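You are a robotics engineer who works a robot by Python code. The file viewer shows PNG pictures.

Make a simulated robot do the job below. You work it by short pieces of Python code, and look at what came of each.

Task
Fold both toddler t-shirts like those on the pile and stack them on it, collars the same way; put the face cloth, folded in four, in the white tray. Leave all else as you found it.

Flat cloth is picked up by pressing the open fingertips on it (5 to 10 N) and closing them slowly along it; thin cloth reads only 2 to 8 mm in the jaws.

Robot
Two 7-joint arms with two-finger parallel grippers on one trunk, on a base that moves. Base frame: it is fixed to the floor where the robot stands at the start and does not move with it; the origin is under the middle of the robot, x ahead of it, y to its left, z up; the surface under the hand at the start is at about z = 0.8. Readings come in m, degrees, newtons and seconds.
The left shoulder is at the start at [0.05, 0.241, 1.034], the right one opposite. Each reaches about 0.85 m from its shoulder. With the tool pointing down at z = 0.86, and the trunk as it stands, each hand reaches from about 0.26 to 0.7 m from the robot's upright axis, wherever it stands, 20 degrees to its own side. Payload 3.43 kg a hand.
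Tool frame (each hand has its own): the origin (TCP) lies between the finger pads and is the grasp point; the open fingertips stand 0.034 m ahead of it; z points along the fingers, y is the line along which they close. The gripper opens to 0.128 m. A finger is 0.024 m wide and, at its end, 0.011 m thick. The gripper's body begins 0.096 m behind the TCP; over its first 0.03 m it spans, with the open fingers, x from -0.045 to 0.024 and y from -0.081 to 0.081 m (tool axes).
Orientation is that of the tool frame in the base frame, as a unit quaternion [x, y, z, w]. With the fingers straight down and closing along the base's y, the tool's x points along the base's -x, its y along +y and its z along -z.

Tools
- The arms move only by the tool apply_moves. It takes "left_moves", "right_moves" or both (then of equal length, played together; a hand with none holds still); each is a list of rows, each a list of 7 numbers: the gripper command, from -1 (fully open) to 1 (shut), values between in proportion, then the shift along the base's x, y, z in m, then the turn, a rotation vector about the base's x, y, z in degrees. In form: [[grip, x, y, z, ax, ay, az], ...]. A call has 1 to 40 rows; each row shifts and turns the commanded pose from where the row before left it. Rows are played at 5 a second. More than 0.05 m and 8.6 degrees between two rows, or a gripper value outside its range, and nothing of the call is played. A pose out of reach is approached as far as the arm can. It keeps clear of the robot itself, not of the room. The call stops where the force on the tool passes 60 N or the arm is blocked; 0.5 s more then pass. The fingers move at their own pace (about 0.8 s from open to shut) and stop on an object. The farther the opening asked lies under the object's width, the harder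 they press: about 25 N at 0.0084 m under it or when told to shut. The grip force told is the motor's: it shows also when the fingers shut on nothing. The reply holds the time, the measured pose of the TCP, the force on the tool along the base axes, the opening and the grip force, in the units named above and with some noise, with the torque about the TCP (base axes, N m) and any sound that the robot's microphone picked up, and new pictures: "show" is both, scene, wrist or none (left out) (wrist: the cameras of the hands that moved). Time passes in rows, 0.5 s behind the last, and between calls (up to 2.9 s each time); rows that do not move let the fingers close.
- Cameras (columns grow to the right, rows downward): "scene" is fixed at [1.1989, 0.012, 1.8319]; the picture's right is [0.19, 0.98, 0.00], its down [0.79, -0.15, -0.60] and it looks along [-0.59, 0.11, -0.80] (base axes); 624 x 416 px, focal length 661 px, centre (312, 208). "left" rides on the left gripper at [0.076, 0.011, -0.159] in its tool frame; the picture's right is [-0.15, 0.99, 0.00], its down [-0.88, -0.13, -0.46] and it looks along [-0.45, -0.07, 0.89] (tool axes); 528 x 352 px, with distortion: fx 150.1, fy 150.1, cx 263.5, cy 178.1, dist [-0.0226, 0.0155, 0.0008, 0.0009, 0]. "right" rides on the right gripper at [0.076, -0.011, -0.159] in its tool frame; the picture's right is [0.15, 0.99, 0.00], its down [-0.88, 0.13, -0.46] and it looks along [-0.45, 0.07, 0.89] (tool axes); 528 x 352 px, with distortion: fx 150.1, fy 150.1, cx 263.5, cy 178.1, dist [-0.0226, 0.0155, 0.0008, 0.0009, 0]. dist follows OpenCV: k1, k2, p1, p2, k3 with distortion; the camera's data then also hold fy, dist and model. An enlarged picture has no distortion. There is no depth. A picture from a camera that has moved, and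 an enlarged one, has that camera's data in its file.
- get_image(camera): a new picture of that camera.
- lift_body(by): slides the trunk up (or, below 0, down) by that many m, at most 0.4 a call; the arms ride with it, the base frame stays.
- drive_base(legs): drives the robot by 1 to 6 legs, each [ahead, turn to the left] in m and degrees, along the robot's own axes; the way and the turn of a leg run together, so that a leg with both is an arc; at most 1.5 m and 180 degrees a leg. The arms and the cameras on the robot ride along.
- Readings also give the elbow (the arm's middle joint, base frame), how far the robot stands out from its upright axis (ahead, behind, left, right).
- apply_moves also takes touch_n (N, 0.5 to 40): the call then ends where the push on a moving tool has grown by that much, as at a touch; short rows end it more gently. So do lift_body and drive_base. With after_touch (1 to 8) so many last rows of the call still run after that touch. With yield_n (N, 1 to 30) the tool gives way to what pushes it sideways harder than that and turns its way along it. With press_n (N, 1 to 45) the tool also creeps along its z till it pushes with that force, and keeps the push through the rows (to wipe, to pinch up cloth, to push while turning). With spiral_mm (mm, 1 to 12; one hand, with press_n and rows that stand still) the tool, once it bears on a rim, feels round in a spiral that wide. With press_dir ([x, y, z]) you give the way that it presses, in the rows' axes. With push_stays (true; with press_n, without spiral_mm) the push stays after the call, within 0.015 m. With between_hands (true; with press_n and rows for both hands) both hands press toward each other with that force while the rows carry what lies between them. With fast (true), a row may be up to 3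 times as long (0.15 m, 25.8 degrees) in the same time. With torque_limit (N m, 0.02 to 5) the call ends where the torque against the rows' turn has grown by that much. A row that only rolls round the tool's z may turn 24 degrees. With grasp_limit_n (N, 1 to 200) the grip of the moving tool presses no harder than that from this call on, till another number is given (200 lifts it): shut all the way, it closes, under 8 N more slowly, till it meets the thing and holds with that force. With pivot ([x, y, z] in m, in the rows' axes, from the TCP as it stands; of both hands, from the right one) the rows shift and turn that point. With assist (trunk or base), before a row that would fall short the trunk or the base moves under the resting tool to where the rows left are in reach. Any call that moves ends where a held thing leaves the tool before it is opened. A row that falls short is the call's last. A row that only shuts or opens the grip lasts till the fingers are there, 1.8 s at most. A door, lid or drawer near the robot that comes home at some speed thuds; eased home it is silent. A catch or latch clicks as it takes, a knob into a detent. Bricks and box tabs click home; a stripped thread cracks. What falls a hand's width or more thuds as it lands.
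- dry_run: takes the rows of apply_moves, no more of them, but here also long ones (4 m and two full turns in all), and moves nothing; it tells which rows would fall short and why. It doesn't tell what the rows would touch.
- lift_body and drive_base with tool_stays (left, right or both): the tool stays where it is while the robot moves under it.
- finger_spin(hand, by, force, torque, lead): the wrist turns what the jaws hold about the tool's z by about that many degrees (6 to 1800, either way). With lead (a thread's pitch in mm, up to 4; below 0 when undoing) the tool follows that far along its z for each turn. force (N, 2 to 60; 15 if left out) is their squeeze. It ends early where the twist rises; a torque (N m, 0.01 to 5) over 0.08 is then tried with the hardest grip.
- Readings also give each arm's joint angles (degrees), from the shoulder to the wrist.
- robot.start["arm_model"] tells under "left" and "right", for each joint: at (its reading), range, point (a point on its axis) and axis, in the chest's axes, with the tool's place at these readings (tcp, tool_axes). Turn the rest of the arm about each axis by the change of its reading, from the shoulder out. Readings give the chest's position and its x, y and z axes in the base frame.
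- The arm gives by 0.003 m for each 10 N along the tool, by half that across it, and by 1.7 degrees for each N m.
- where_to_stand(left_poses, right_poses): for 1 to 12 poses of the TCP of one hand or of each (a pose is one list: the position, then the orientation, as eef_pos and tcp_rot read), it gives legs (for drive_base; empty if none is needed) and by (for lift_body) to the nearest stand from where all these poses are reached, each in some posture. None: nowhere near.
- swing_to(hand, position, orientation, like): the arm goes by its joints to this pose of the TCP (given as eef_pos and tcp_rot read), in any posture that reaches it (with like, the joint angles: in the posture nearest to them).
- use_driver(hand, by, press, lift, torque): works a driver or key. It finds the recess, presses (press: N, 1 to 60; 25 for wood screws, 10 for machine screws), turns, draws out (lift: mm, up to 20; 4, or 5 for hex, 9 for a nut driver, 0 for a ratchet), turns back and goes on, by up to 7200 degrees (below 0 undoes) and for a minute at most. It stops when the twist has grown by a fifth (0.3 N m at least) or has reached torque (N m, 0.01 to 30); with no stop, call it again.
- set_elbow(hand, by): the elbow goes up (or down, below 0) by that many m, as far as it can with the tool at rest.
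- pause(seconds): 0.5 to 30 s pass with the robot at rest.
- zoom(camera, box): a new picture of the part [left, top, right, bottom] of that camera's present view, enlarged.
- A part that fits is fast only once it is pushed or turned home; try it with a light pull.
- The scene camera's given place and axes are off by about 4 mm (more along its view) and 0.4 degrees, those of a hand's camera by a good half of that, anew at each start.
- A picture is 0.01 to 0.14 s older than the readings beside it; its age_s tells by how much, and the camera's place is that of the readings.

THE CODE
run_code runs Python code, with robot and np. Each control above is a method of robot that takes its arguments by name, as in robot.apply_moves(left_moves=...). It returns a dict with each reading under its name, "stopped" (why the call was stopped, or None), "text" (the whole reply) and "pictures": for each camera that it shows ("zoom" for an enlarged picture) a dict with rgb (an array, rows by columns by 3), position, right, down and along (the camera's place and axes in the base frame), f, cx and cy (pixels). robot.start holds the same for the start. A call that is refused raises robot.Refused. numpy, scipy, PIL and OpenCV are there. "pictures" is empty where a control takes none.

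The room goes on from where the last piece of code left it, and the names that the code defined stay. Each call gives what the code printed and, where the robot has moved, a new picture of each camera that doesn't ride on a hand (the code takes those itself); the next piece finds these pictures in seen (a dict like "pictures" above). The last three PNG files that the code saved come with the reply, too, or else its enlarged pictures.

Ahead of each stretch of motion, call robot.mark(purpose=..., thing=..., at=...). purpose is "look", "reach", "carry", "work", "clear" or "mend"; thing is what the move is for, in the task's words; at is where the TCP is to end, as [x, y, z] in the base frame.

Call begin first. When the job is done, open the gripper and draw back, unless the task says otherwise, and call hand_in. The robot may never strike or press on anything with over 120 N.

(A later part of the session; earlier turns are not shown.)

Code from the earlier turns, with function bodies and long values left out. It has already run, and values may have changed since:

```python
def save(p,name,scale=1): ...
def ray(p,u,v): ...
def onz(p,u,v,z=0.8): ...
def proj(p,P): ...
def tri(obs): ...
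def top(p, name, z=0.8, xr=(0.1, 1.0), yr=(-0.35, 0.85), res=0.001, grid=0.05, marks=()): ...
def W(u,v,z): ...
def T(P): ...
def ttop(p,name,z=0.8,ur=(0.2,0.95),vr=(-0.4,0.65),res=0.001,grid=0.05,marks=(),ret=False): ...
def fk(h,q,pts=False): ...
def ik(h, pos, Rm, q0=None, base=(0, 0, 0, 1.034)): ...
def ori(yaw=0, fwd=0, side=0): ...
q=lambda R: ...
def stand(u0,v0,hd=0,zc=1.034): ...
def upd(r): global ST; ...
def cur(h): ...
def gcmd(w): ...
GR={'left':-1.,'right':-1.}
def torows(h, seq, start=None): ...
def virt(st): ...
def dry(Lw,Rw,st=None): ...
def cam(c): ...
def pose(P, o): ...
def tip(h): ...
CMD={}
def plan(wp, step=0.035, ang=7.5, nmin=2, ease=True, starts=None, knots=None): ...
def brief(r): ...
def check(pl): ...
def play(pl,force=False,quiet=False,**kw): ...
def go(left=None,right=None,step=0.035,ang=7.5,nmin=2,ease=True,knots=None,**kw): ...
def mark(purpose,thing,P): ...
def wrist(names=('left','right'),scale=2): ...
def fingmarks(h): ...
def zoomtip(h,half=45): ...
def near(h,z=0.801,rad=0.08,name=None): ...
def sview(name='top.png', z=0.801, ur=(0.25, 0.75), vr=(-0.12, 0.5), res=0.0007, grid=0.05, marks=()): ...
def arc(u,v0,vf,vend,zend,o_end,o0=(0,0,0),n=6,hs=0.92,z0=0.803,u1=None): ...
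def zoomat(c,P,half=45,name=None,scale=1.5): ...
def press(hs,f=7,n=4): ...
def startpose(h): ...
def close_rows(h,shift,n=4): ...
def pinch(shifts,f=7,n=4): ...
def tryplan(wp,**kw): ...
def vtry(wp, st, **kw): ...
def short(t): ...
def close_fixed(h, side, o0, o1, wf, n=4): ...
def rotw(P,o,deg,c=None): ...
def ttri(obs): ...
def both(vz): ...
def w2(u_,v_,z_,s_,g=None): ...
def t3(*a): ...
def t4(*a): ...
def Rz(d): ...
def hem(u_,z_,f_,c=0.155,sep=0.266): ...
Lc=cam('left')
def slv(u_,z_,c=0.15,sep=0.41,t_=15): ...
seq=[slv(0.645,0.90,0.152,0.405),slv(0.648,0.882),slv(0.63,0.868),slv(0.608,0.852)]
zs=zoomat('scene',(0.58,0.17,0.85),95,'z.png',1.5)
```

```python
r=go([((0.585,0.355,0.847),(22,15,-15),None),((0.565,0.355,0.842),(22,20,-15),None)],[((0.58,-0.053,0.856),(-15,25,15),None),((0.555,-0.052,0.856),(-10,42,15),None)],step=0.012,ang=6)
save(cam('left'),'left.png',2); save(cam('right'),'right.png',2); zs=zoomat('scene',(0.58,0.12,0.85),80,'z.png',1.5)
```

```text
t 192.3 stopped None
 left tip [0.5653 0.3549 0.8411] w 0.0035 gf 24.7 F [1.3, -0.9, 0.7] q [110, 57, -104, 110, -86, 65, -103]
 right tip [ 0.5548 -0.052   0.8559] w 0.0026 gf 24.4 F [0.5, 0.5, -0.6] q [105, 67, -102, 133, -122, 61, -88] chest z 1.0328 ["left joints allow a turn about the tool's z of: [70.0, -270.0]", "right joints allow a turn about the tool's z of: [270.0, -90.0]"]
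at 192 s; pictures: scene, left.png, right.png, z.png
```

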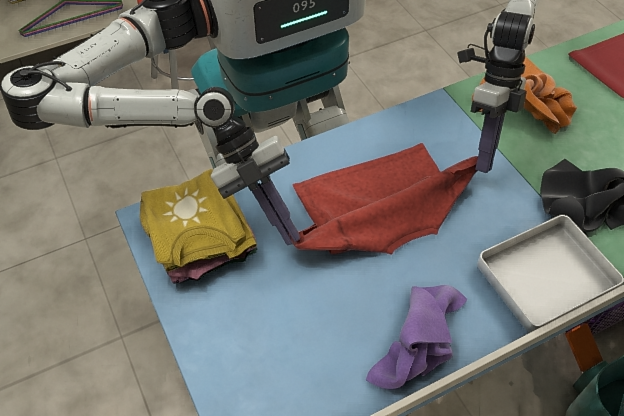

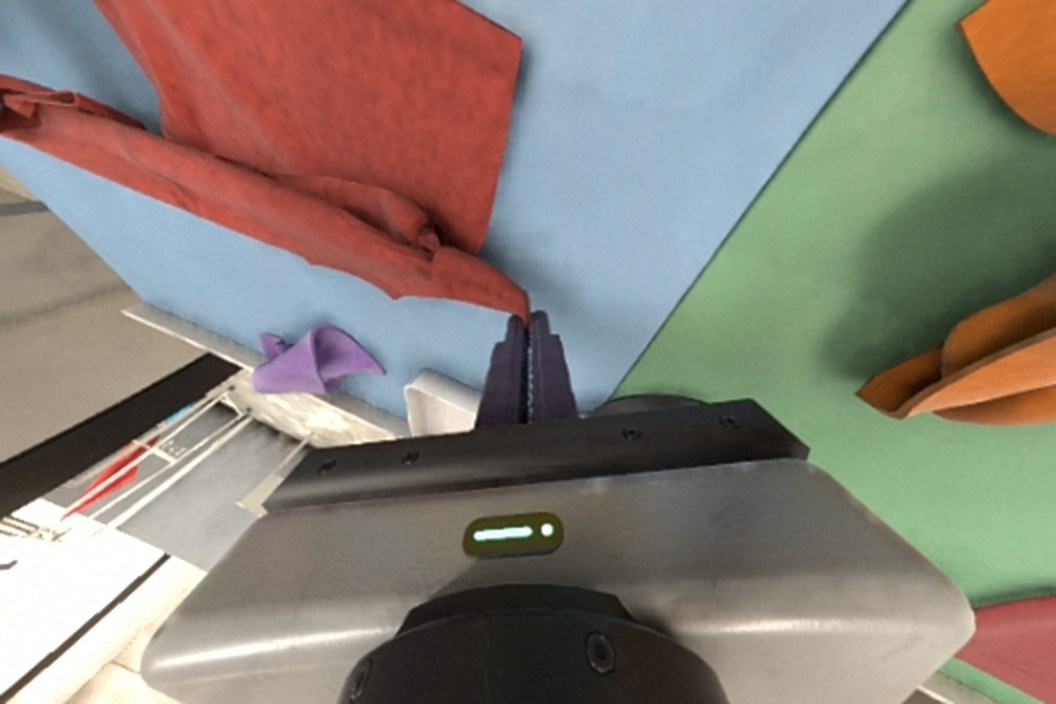

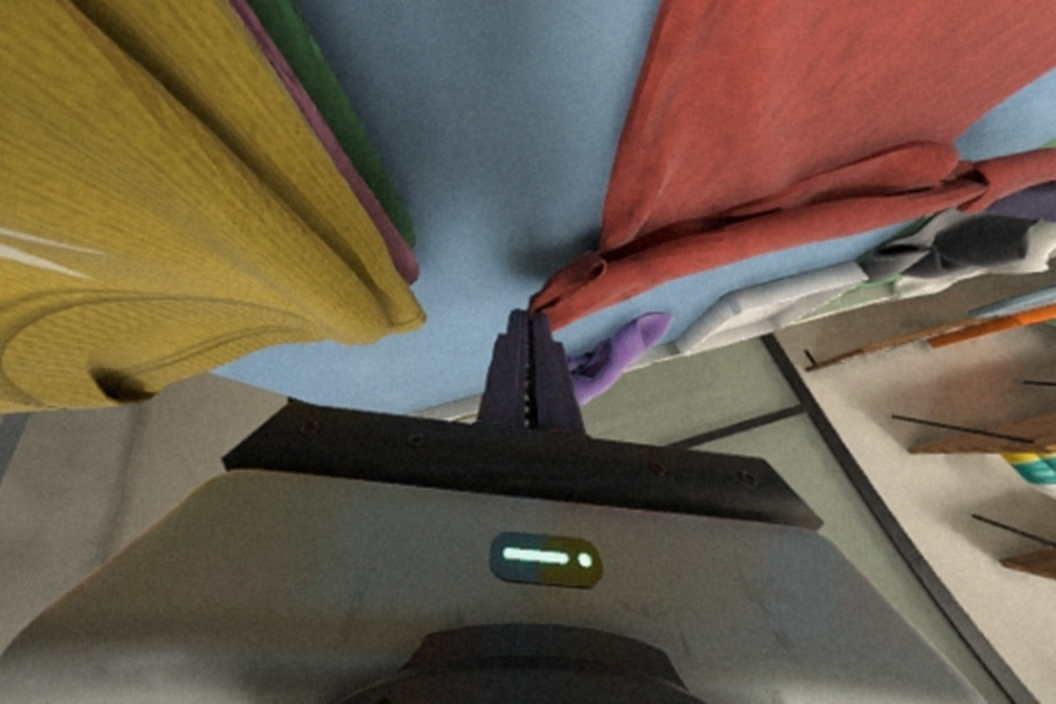

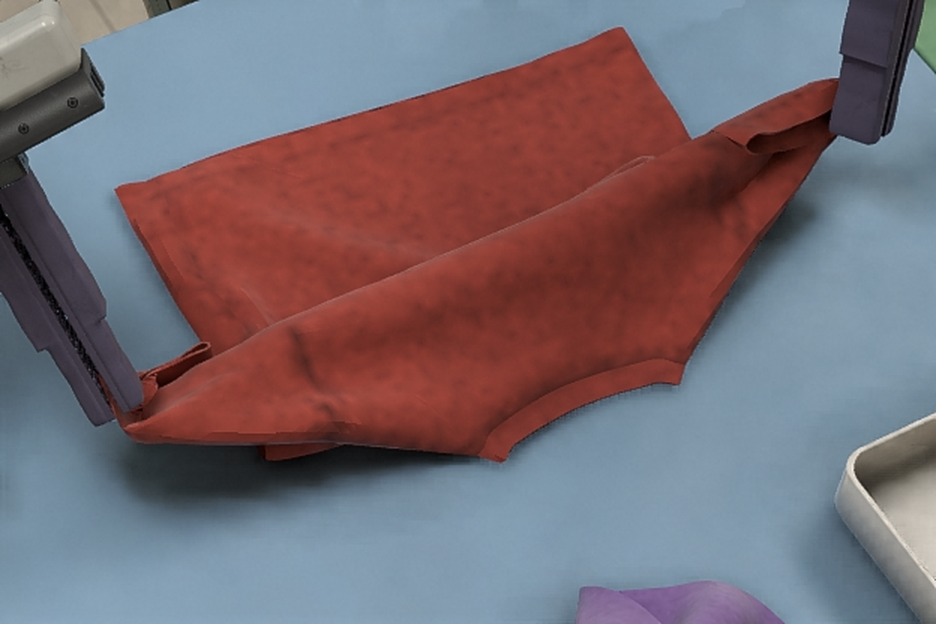

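```python
r=go([((0.565,0.356,0.825),(22,16,-18),None),((0.572,0.357,0.811),(22,12,-20),None),((0.60,0.358,0.810),(22,10,-20),None)],
     [((0.558,-0.053,0.83),(-12,32,18),None),((0.568,-0.054,0.812),(-16,24,20),None),((0.60,-0.054,0.811),(-20,18,20),None)],step=0.010,ang=5)
save(zoomtip('left',70),'left.png',1.5);save(zoomtip('right',70),'right.png',1.5); zz=sview()
```

```text
t 194.7 stopped None
 left tip [0.5998 0.3576 0.8092] w 0.0035 gf 24.9 F [1.9, -1.2, 0.4] q [103, 50, -104, 90, -72, 66, -121]
 right tip [ 0.5995 -0.0532  0.8109] w 0.0026 gf 24.9 F [-1.8, 0.3, -0.6] q [103, 55, -103, 100, -82, 60, -114] chest z 1.033 ["left joints allow a turn about the tool's z of: [50.0, -310.0]", "right joints allow a turn about the tool's z of: [300.0, -60.0]"]
at 195 s; pictures: scene, left.png, right.png, top.png
```

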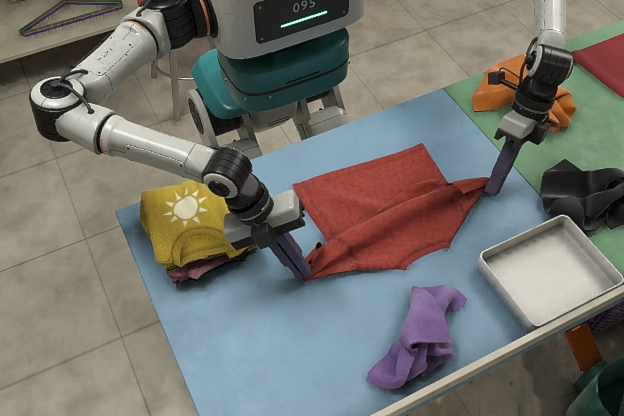

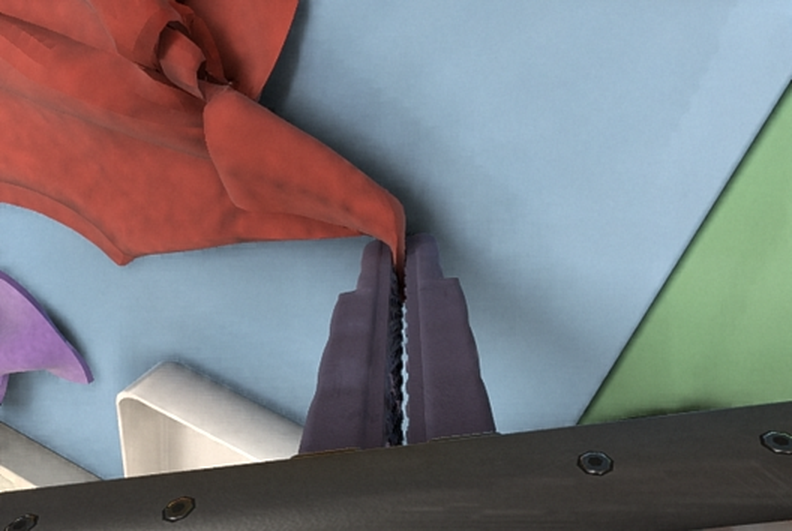

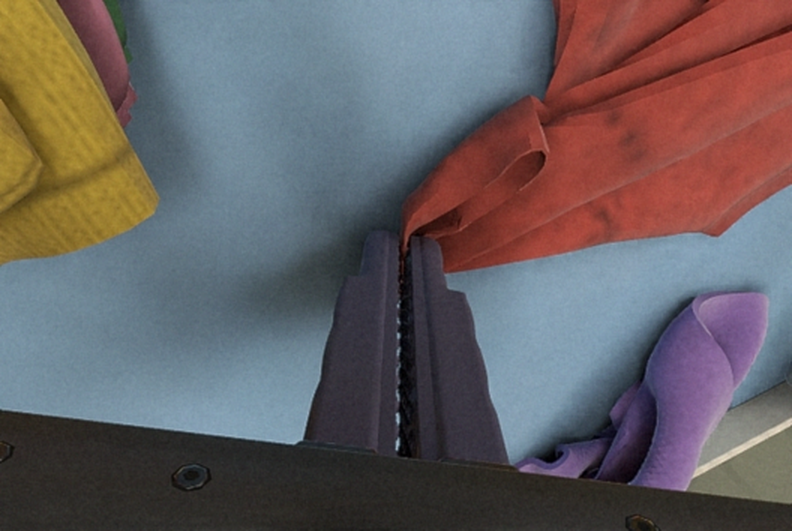

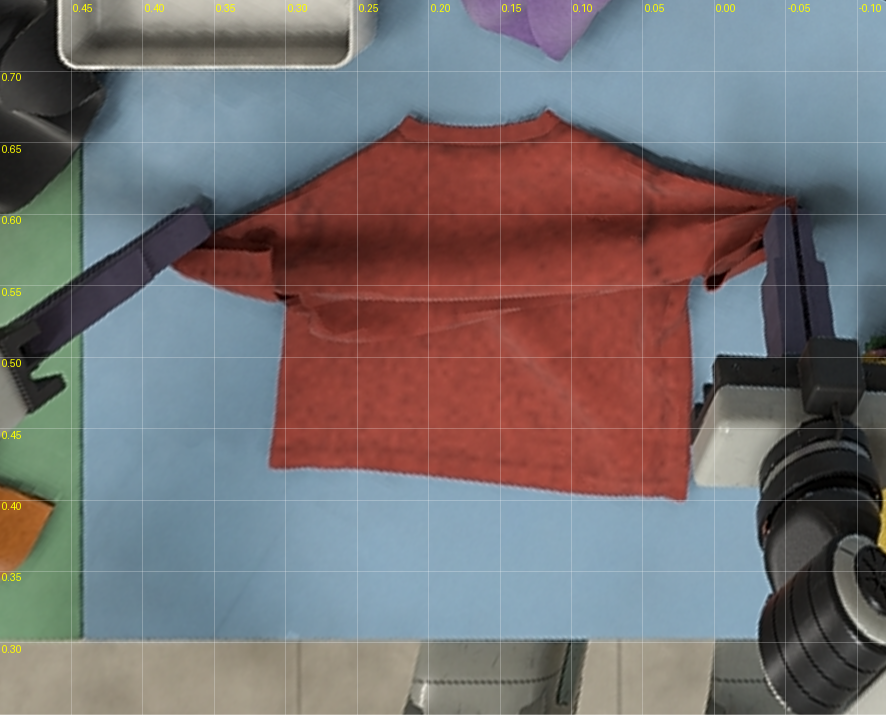

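```python
r=go([((0.630,0.359,0.809),(22,10,-20),None)],[((0.626,-0.053,0.810),(-20,16,20),None)],step=0.010,quiet=True)
mark('clear','red t-shirt, sleeves',(0.62,-0.06,0.87))
r=go([((0.627,0.368,0.815),(22,10,-16),0.03)],[((0.623,-0.062,0.816),(-20,14,16),0.03)],nmin=2,quiet=True)
mark('reach','red t-shirt, hem',(0.435,0.165,0.803))
Lw=[((0.625,0.385,0.86),(18,10,-12),None),((0.655,0.26,0.885),(8,12,0),0.08),((0.66,0.168,0.85),(0,12,0),0.10),((0.66,0.166,0.825),(0,12,0),None)]
Rw=[((0.615,-0.07,0.865),(-16,10,12),None),((0.50,0.03,0.89),(-8,5,0),0.10),((0.44,0.165,0.86),(0,0,0),0.126),((0.44,0.168,0.825),(0,0,0),None)]
print(short(tryplan({'left':Lw,'right':Rw})))
r=go(Lw,Rw)
ttop(cam('left'),'a.png',z=0.803,ur=(0.35,0.75),vr=(-0.12,0.45),res=0.0007,marks=fingmarks('left')+fingmarks('right'));ttop(cam('right'),'b.png',z=0.803,ur=(0.3,0.7),vr=(-0.12,0.45),res=0.0007,marks=fingmarks('right')); zz=sview(marks=fingmarks('left')+fingmarks('right'))
```

```text
every row is in reach n=13
t 200.1 stopped None
 left tip [0.6597 0.1654 0.824 ] w 0.0995 gf 0.1 F [-0.1, -1.3, 0.6] q [104, 3, -105, 56, -80, 78, -128]
 right tip [0.4398 0.1682 0.8245] w 0.1254 gf 0.0 F [-1.3, 0.0, 0.9] q [110, 10, -100, 97, -71, 82, -96] chest z 1.0334 ["left joints allow a turn about the tool's z of: [40.0, -310.0]", "right joints allow a turn about the tool's z of: [300.0, -70.0]"]
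at 200 s; pictures: scene, a.png, b.png, top.png
```

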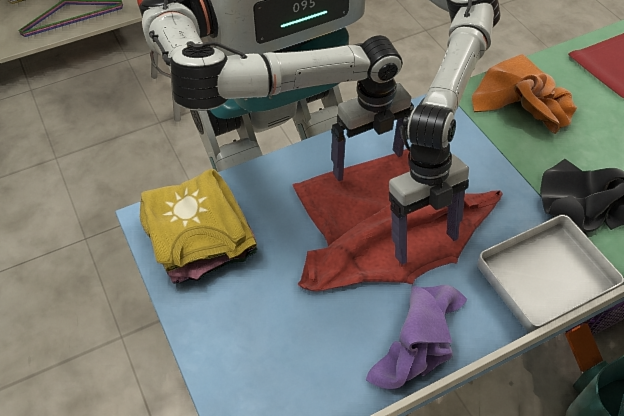

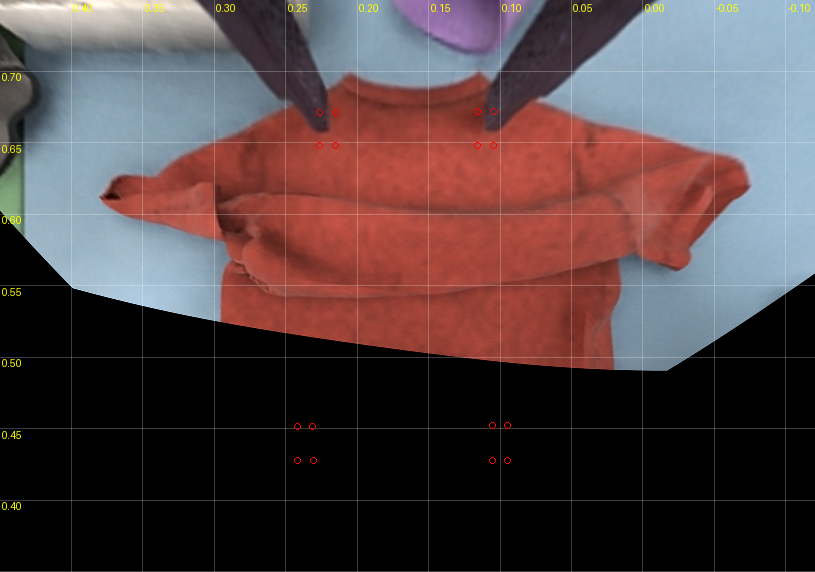

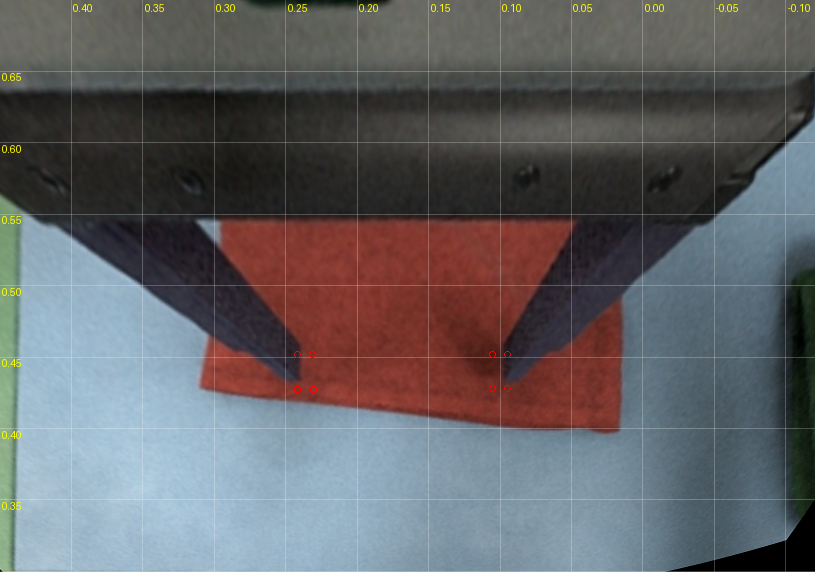

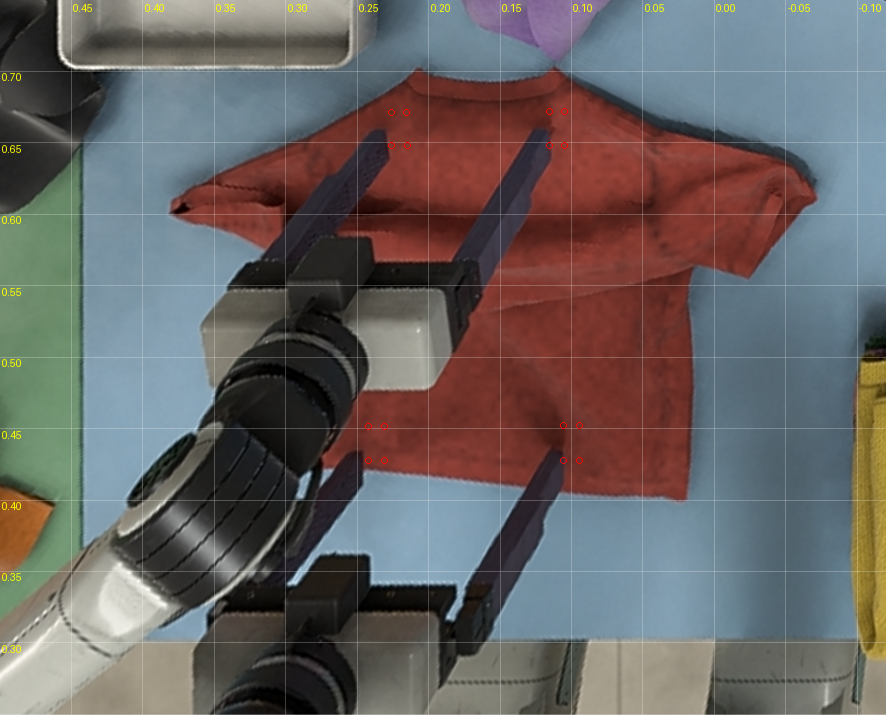

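```python
r=go([((0.665,0.163,0.807),(0,10,0),None)],[((0.437,0.168,0.805),(-5,0,0),None)],step=0.012,quiet=True)
press(['left','right'],f=5,n=4)
mark('work','smooth the red t-shirt',(0.337,0.165,0.803))
n=10; prof=np.array([0.5,1,1.2,1.2,1.2,1.2,1.2,1.1,0.9,0.5]); prof/=prof.sum()
rr=[[GR['right'],*map(float,W(-0.097*k_,-0.004*k_,0)),0,0,float(5.3*k_)] for k_ in prof]
rl=[[GR['left'],0,0,0,0,0,0]]*n
r=upd(robot.apply_moves(left_moves=rl,right_moves=rr,press_n=5)); brief(r); CMD.clear()
ttop(cam('left'),'a.png',z=0.803,ur=(0.35,0.75),vr=(-0.12,0.45),res=0.0007);ttop(cam('right'),'b.png',z=0.803,ur=(0.25,0.65),vr=(-0.12,0.45),res=0.0007); zz=sview()
```

```text
t 202.0 stopped None
 left tip [0.6654 0.1626 0.8044] w 0.0995 gf 0.2 F [0.0, -0.4, 5.3] q [101, 0, -106, 50, -79, 79, -131]
 right tip [0.4365 0.1683 0.8027] w 0.1254 gf 0.1 F [0.7, 2.0, 3.2] q [109, 10, -103, 98, -72, 78, -91] chest z 1.0345 ["left joints allow a turn about the tool's z of: [40.0, -310.0]", "right joints allow a turn about the tool's z of: [300.0, -80.0]"]
t 204.4 stopped None
 left tip [0.6654 0.1626 0.8044] w 0.0995 gf 0.1 F [0.1, -0.4, 5.3] q [101, 0, -106, 50, -79, 79, -131]
 right tip [0.3406 0.1642 0.802 ] w 0.1254 gf 0.1 F [-0.3, 0.9, 4.7] q [111, 10, -100, 117, -74, 75, -77] chest z 1.0345 ["left joints allow a turn about the tool's z of: [40.0, -310.0]", "right joints allow a turn about the tool's z of: [300.0, -90.0]"]
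at 205 s; pictures: scene, a.png, b.png, top.png
```

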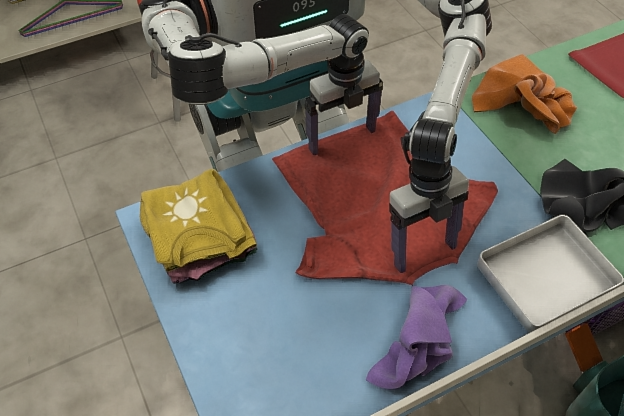

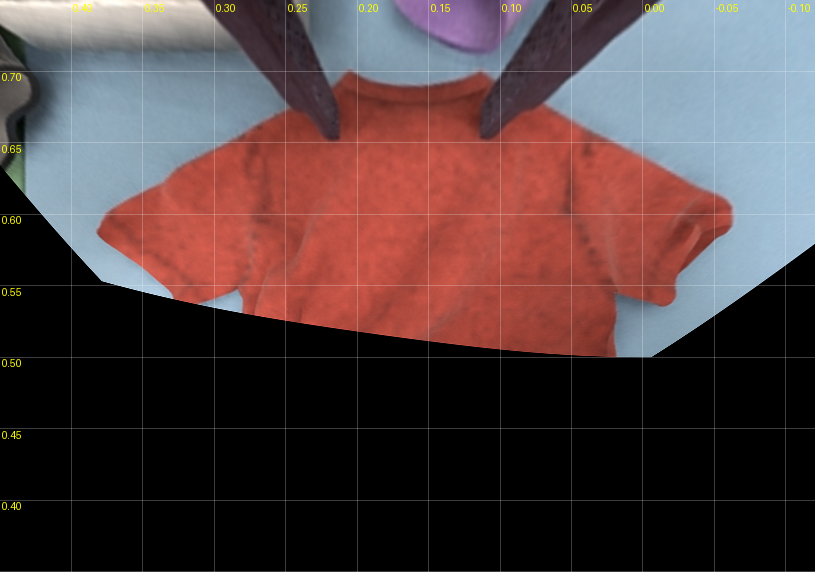

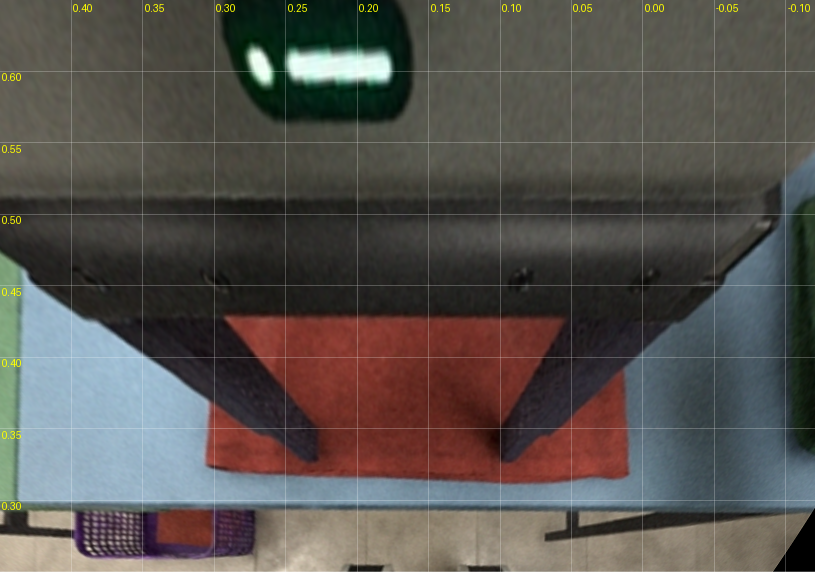

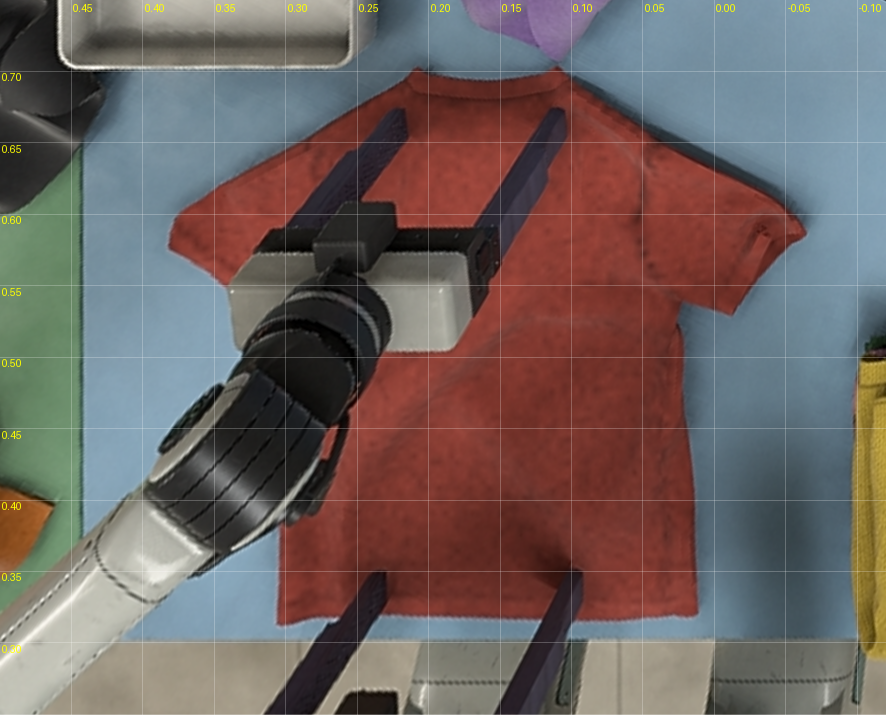

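```python
mark('reach','red t-shirt, left sleeve and hem corner',(0.585,0.35,0.803))
Lw=[((0.662,0.166,0.84),(0,10,0),None),((0.60,0.31,0.86),(0,3,0),0.045),((0.586,0.350,0.83),(0,0,0),0.036)]
Rw=[((0.34,0.166,0.84),(0,0,0),None),((0.336,0.26,0.85),(0,0,0),0.045),((0.334,0.283,0.82),(0,0,0),0.033)]
r=go(Lw,Rw)
near('left',z=0.803,rad=0.1);near('right',z=0.802); zz=sview()
```

```text
t 207.1 stopped None
 left tip [0.5855 0.35   0.8301] w 0.0355 gf 0.1 F [1.5, -1.2, 0.7] q [107, 33, -105, 79, -74, 88, -137]
 right tip [0.3327 0.2832 0.8191] w 0.0330 gf 0.3 F [-0.3, 0.9, 0.8] q [112, -11, -97, 94, -69, 78, -78] chest z 1.0339 ["left joints allow a turn about the tool's z of: [30.0, -320.0]", "right joints allow a turn about the tool's z of: [100.0, -90.0]"]
at 207 s; pictures: scene, left_near.png, right_near.png, top.png
```

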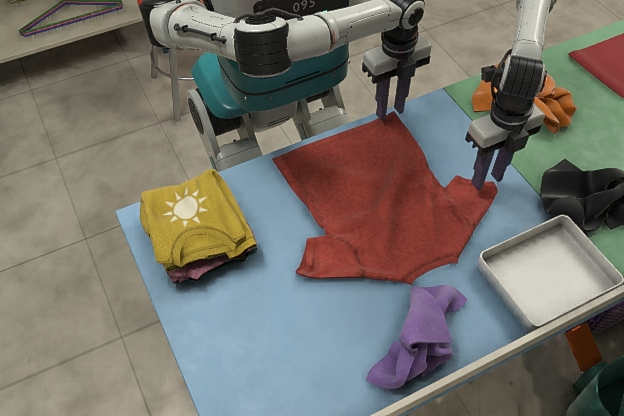

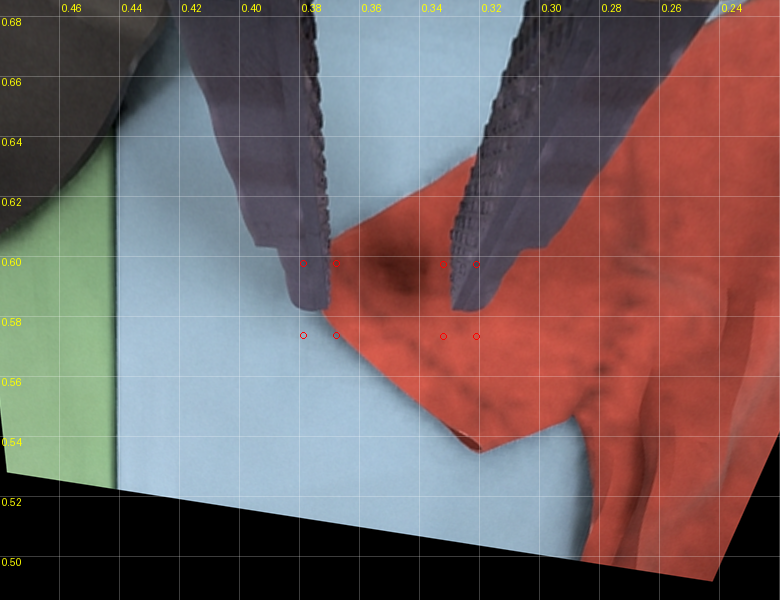

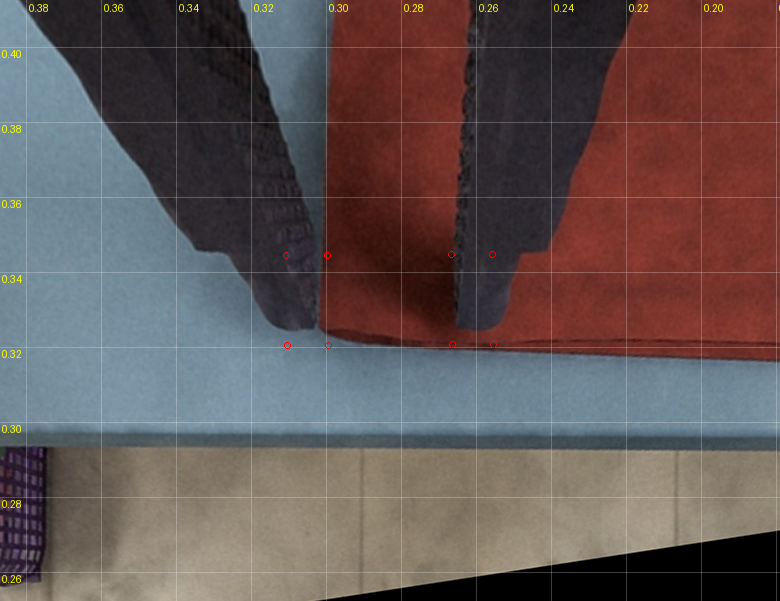

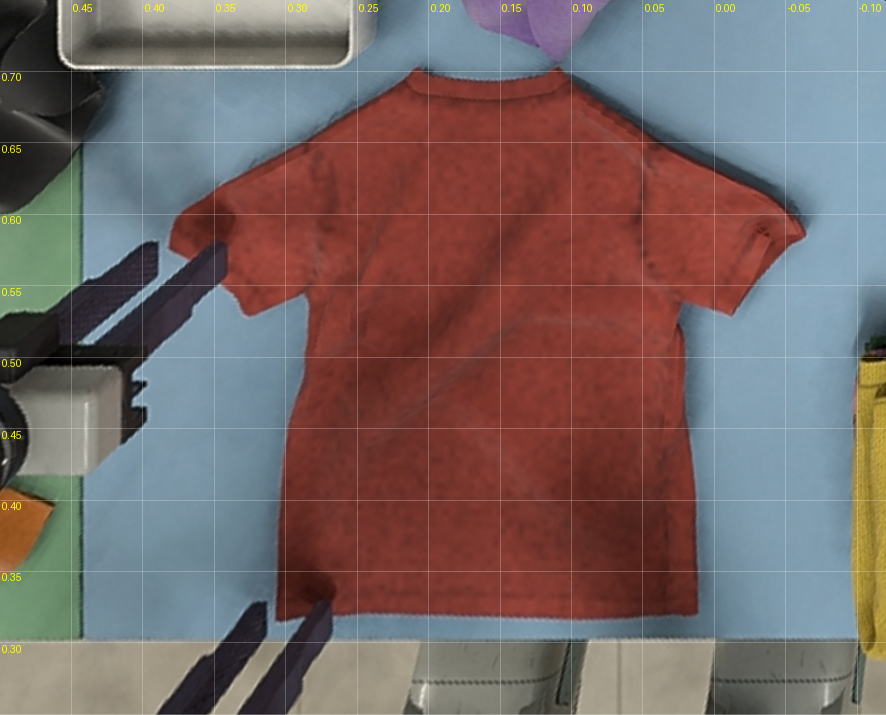

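```python
r=go([((0.588,0.366,0.812),(0,0,-2),None),((0.588,0.366,0.804),(0,0,-2),None)],[((0.337,0.2885,0.812),(0,0,-2),None),((0.337,0.2885,0.804),(0,0,-2),None)],step=0.012,quiet=True)
press(['left','right'],f=6,n=4)
r=pinch({'left':(0,-0.015,0),'right':(0,-0.014,0)},f=6,n=3)
save(zoomtip('left',35),'left.png',1.5);save(zoomtip('right',35),'right.png',1.5); zz=sview()
```

```text
t 209.4 stopped None
 left tip [0.5878 0.3654 0.8018] w 0.0352 gf 0.1 F [0.8, 0.1, 4.8] q [104, 36, -106, 80, -76, 84, -139]
 right tip [0.3362 0.2885 0.8011] w 0.0333 gf 0.3 F [-1.2, 0.6, 6.1] q [110, -14, -99, 90, -69, 79, -79] chest z 1.034 ["left joints allow a turn about the tool's z of: [30.0, -320.0]", "right joints allow a turn about the tool's z of: [60.0, -90.0]"]
t 210.9 stopped None
 left tip [0.5879 0.3515 0.8023] w 0.0035 gf 3.9 F [0.7, 0.4, 5.8] q [104, 34, -105, 79, -76, 84, -137]
 right tip [0.336  0.2753 0.8016] w 0.0051 gf 2.9 F [-1.0, 3.8, 6.1] q [110, -12, -99, 94, -70, 78, -78] chest z 1.034 ["left joints allow a turn about the tool's z of: [30.0, -320.0]", "right joints allow a turn about the tool's z of: [100.0, -90.0]"]
at 211 s; pictures: scene, left.png, right.png, top.png
```

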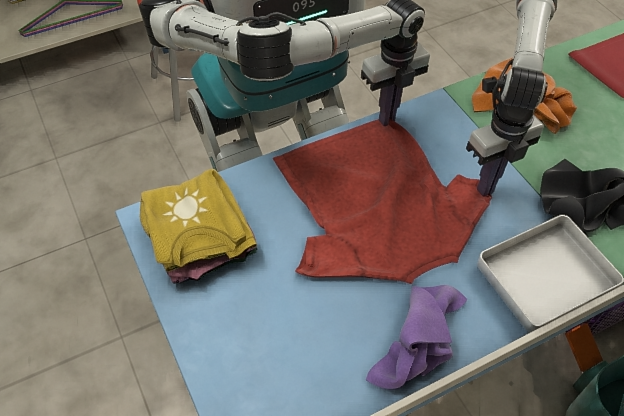

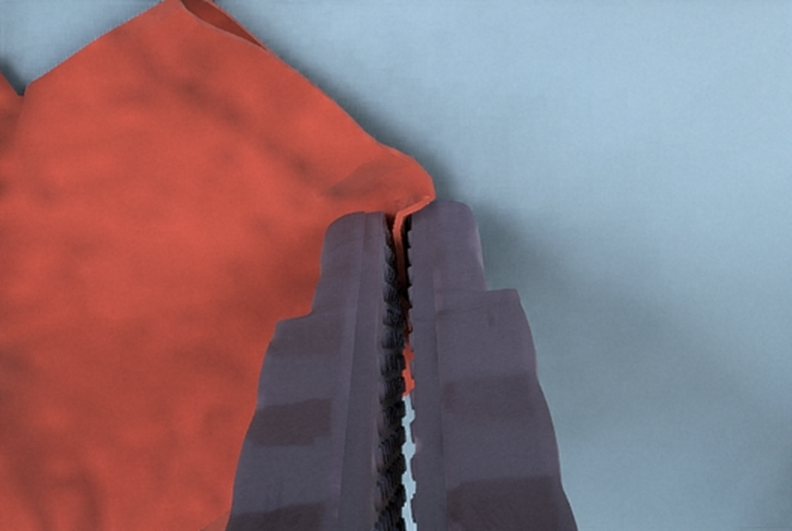

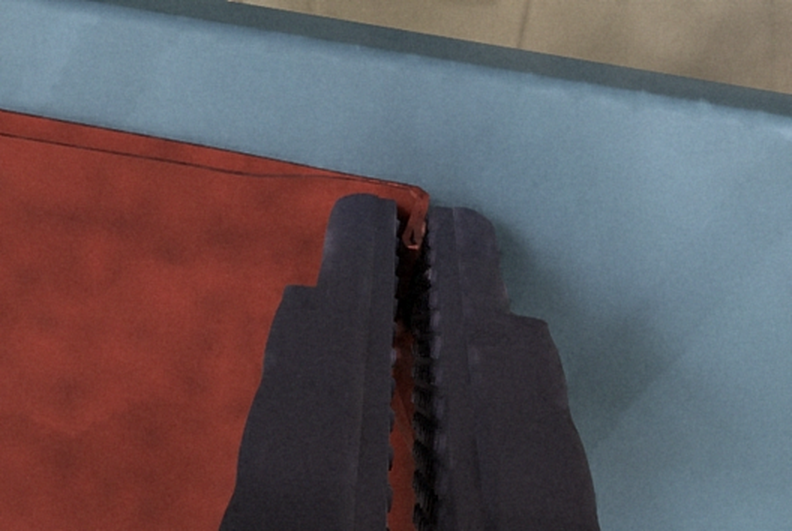

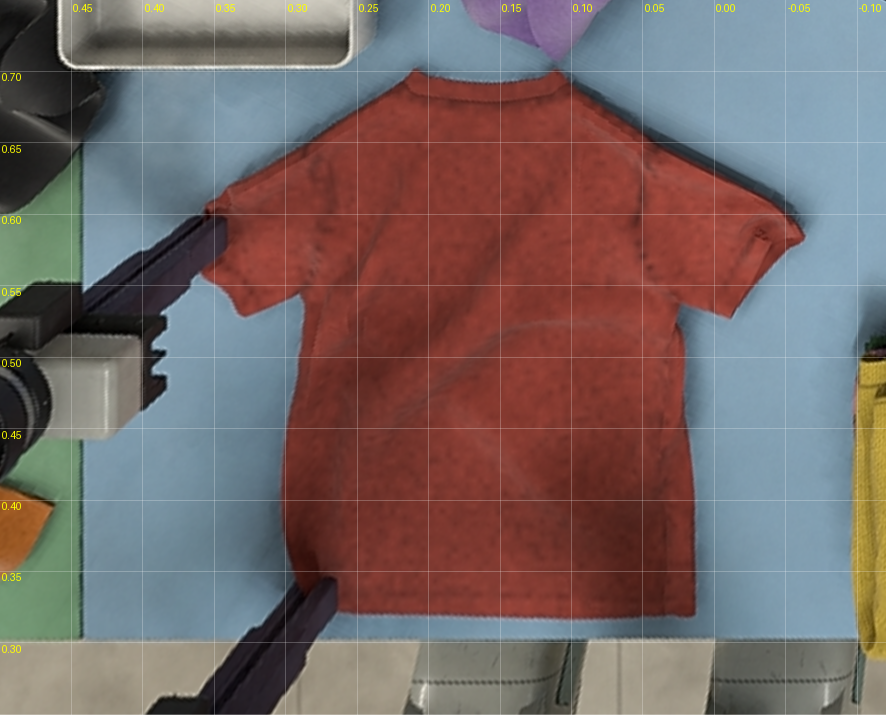

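```python
mark('work','fold the red t-shirt, left side',(0.588,0.13,0.815))
r=go([((0.588,0.353,0.8065),(0,0,-2),None)],[((0.336,0.2753,0.8055),(0,0,-2),None)],nmin=3)
save(zoomtip('left',35),'left.png',1.5);save(zoomtip('right',35),'right.png',1.5)
```

```text
t 212.1 stopped None
 left tip [0.5884 0.3523 0.8054] w 0.0032 gf 2.7 F [0.6, -1.0, -0.1] q [104, 34, -105, 79, -76, 84, -138]
 right tip [0.336  0.2746 0.8049] w 0.0026 gf 24.8 F [-0.9, 2.5, -0.6] q [111, -12, -98, 94, -70, 79, -78] chest z 1.0339 ["left joints allow a turn about the tool's z of: [30.0, -320.0]", "right joints allow a turn about the tool's z of: [100.0, -90.0]"]
at 212 s; pictures: scene, left.png, right.png
```

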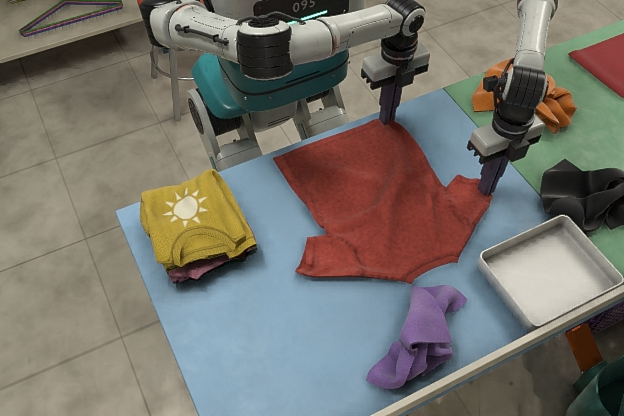

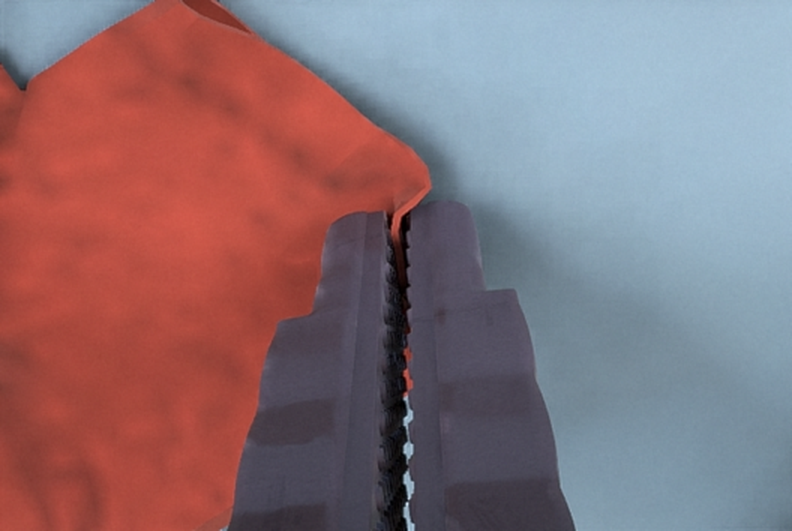

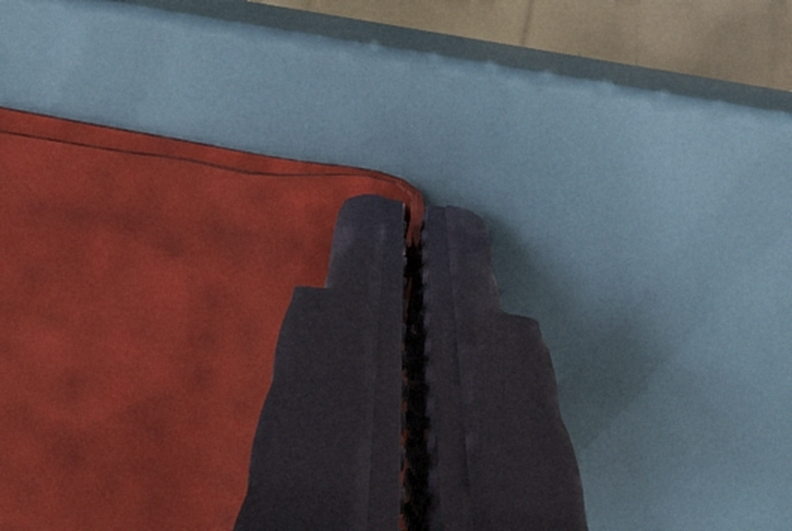

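```python
pl=plan({'left':arc(0.588,0.356,0.2425,0.130,0.816,(0,16,26),z0=0.805),'right':arc(0.336,0.2746,0.2425,0.212,0.814,(0,0,42),z0=0.805,hs=0.85)},step=0.022)
print(len(pl['left'][0]),check(pl))
r=play(pl)
save(zoomtip('left',70),'left.png',1.5);save(zoomtip('right',50),'right.png',1.5)
zz=sview()
```

```text
18 every row is in reach
t 216.5 stopped None
 left tip [0.5872 0.1294 0.8143] w 0.0032 gf 3.0 F [0.2, -0.8, 0.9] q [103, -17, -109, 55, -91, 97, -116]
 right tip [0.336  0.2114 0.8132] w 0.0026 gf 25.1 F [-1.8, 1.2, 0.3] q [95, 38, -100, 135, -98, 41, -81] chest z 1.0338 ["left joints allow a turn about the tool's z of: [50.0, -290.0]", "right joints allow a turn about the tool's z of: [260.0, -90.0]"]
at 216 s; pictures: scene, left.png, right.png, top.png
```

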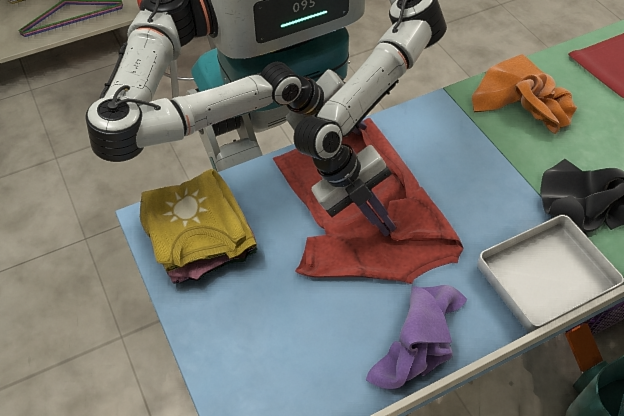

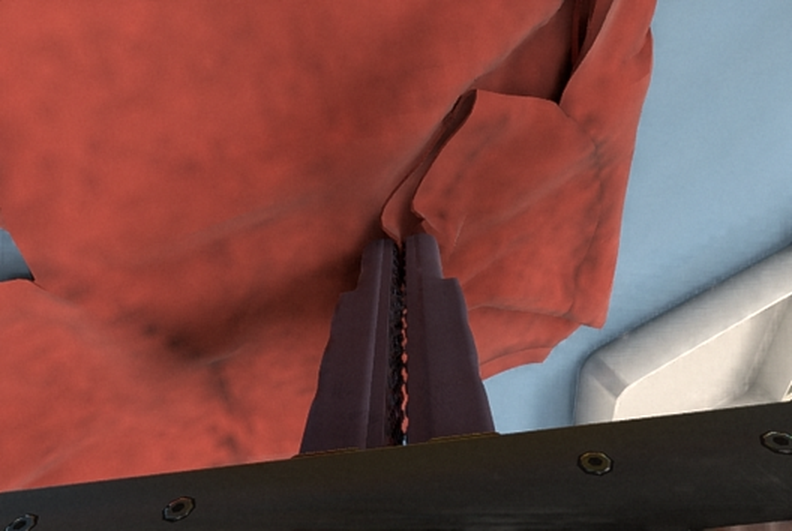

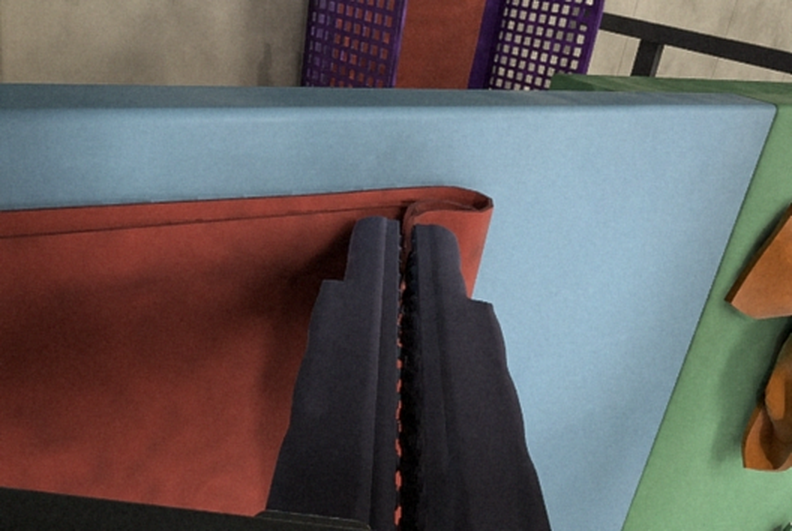

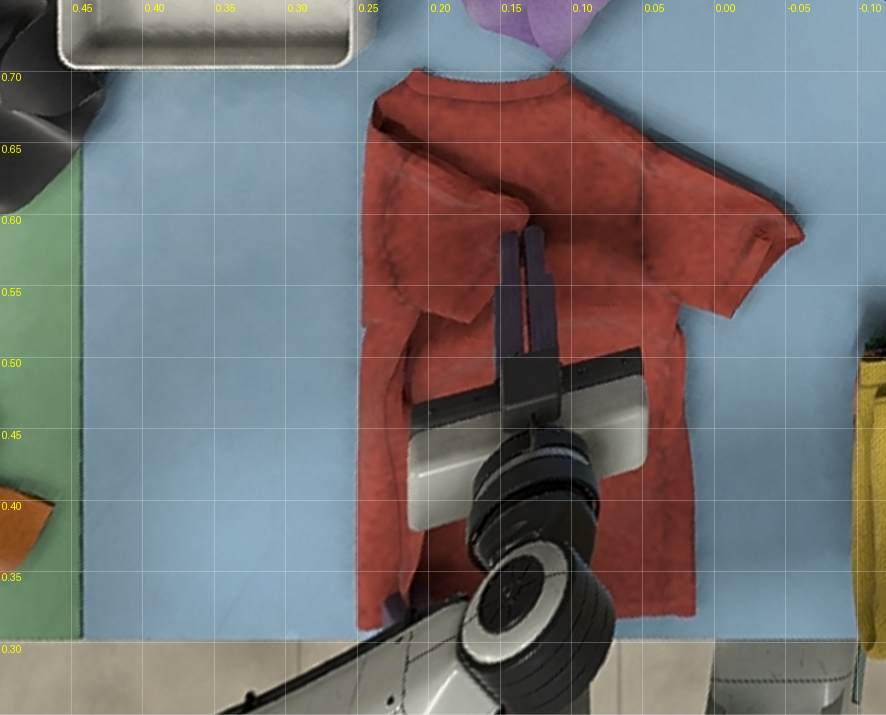

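```python
r=go([((0.587,0.121,0.813),(0,16,26),None)],[((0.336,0.203,0.813),(0,0,44),None)],step=0.006,quiet=True)
mark('clear','red t-shirt, left side',(0.58,0.08,0.85))
r=go([((0.587,0.117,0.817),(0,16,24),0.018)],[((0.336,0.204,0.818),(0,0,42),0.018)],nmin=2,quiet=True)
r=go([((0.585,0.085,0.826),(0,16,18),None),((0.57,0.085,0.86),(0,14,8),None)],[((0.336,0.175,0.826),(0,0,36),None),((0.338,0.15,0.855),(0,0,20),None)],step=0.015)
save(zoomtip('left',80),'left.png',1.5);save(zoomtip('right',80),'right.png',1.5)
zz=sview()
```

```text
Traceback (most recent call last):
  File "code98", line 5, in <module>
    r=go([((0.585,0.085,0.826),(0,16,18),None),((0.57,0.085,0.86),(0,14,8),None)],[((0.336,0.175,0.826),(0,0,36),None),((0.338,0.15,0.855),(0,0,20),None)],step=0.015)
  File "code12", line 70, in go
    return play(plan(wp,step,ang,nmin,ease,knots=knots),**kw)
  File "code12", line 61, in play
    if 'every row is in reach' not in t_: raise RuntimeError(t_)
                                          ^^^^^^^^^^^^^^^^^^^^^^
RuntimeError: left hand would fall short: row 2 (row 2: the arm would meet the robot's body; short by 0.013 m and 2.0 degrees; another posture of the arm reaches the last pose; with assist the robot looks for a place from which the rows are in reach)
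at 219 s; pictures: scene
```

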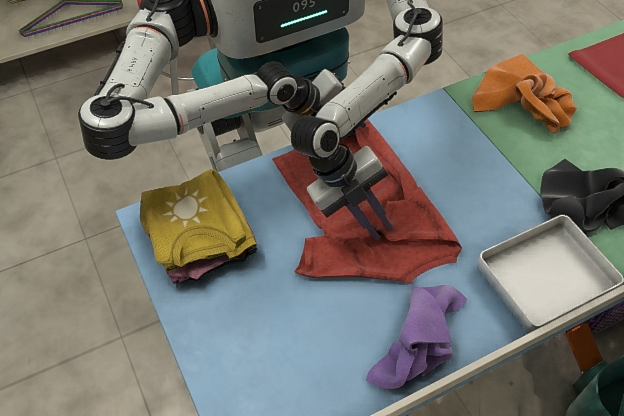

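```python
r=go([((0.586,0.090,0.824),(0,15,10),None),((0.57,0.095,0.86),(0,12,0),None)],[((0.336,0.175,0.826),(0,0,34),None),((0.338,0.15,0.855),(0,0,16),None)],step=0.015,ang=6)
save(zoomtip('left',80),'left.png',1.5);save(zoomtip('right',80),'right.png',1.5)
zz=sview()
```

```text
t 220.9 stopped None
 left tip [0.5696 0.0946 0.8582] w 0.0182 gf 0.0 F [1.6, -1.8, -0.1] q [96, 0, -82, 71, -98, 96, -109]
 right tip [0.3381 0.1495 0.8549] w 0.0176 gf 0.0 F [0.8, 0.7, -1.4] q [113, 29, -94, 128, -71, 68, -83] chest z 1.0338 ["left joints allow a turn about the tool's z of: [60.0, -290.0]", "right joints allow a turn about the tool's z of: [340.0, -90.0]"]
at 221 s; pictures: scene, left.png, right.png, top.png
```

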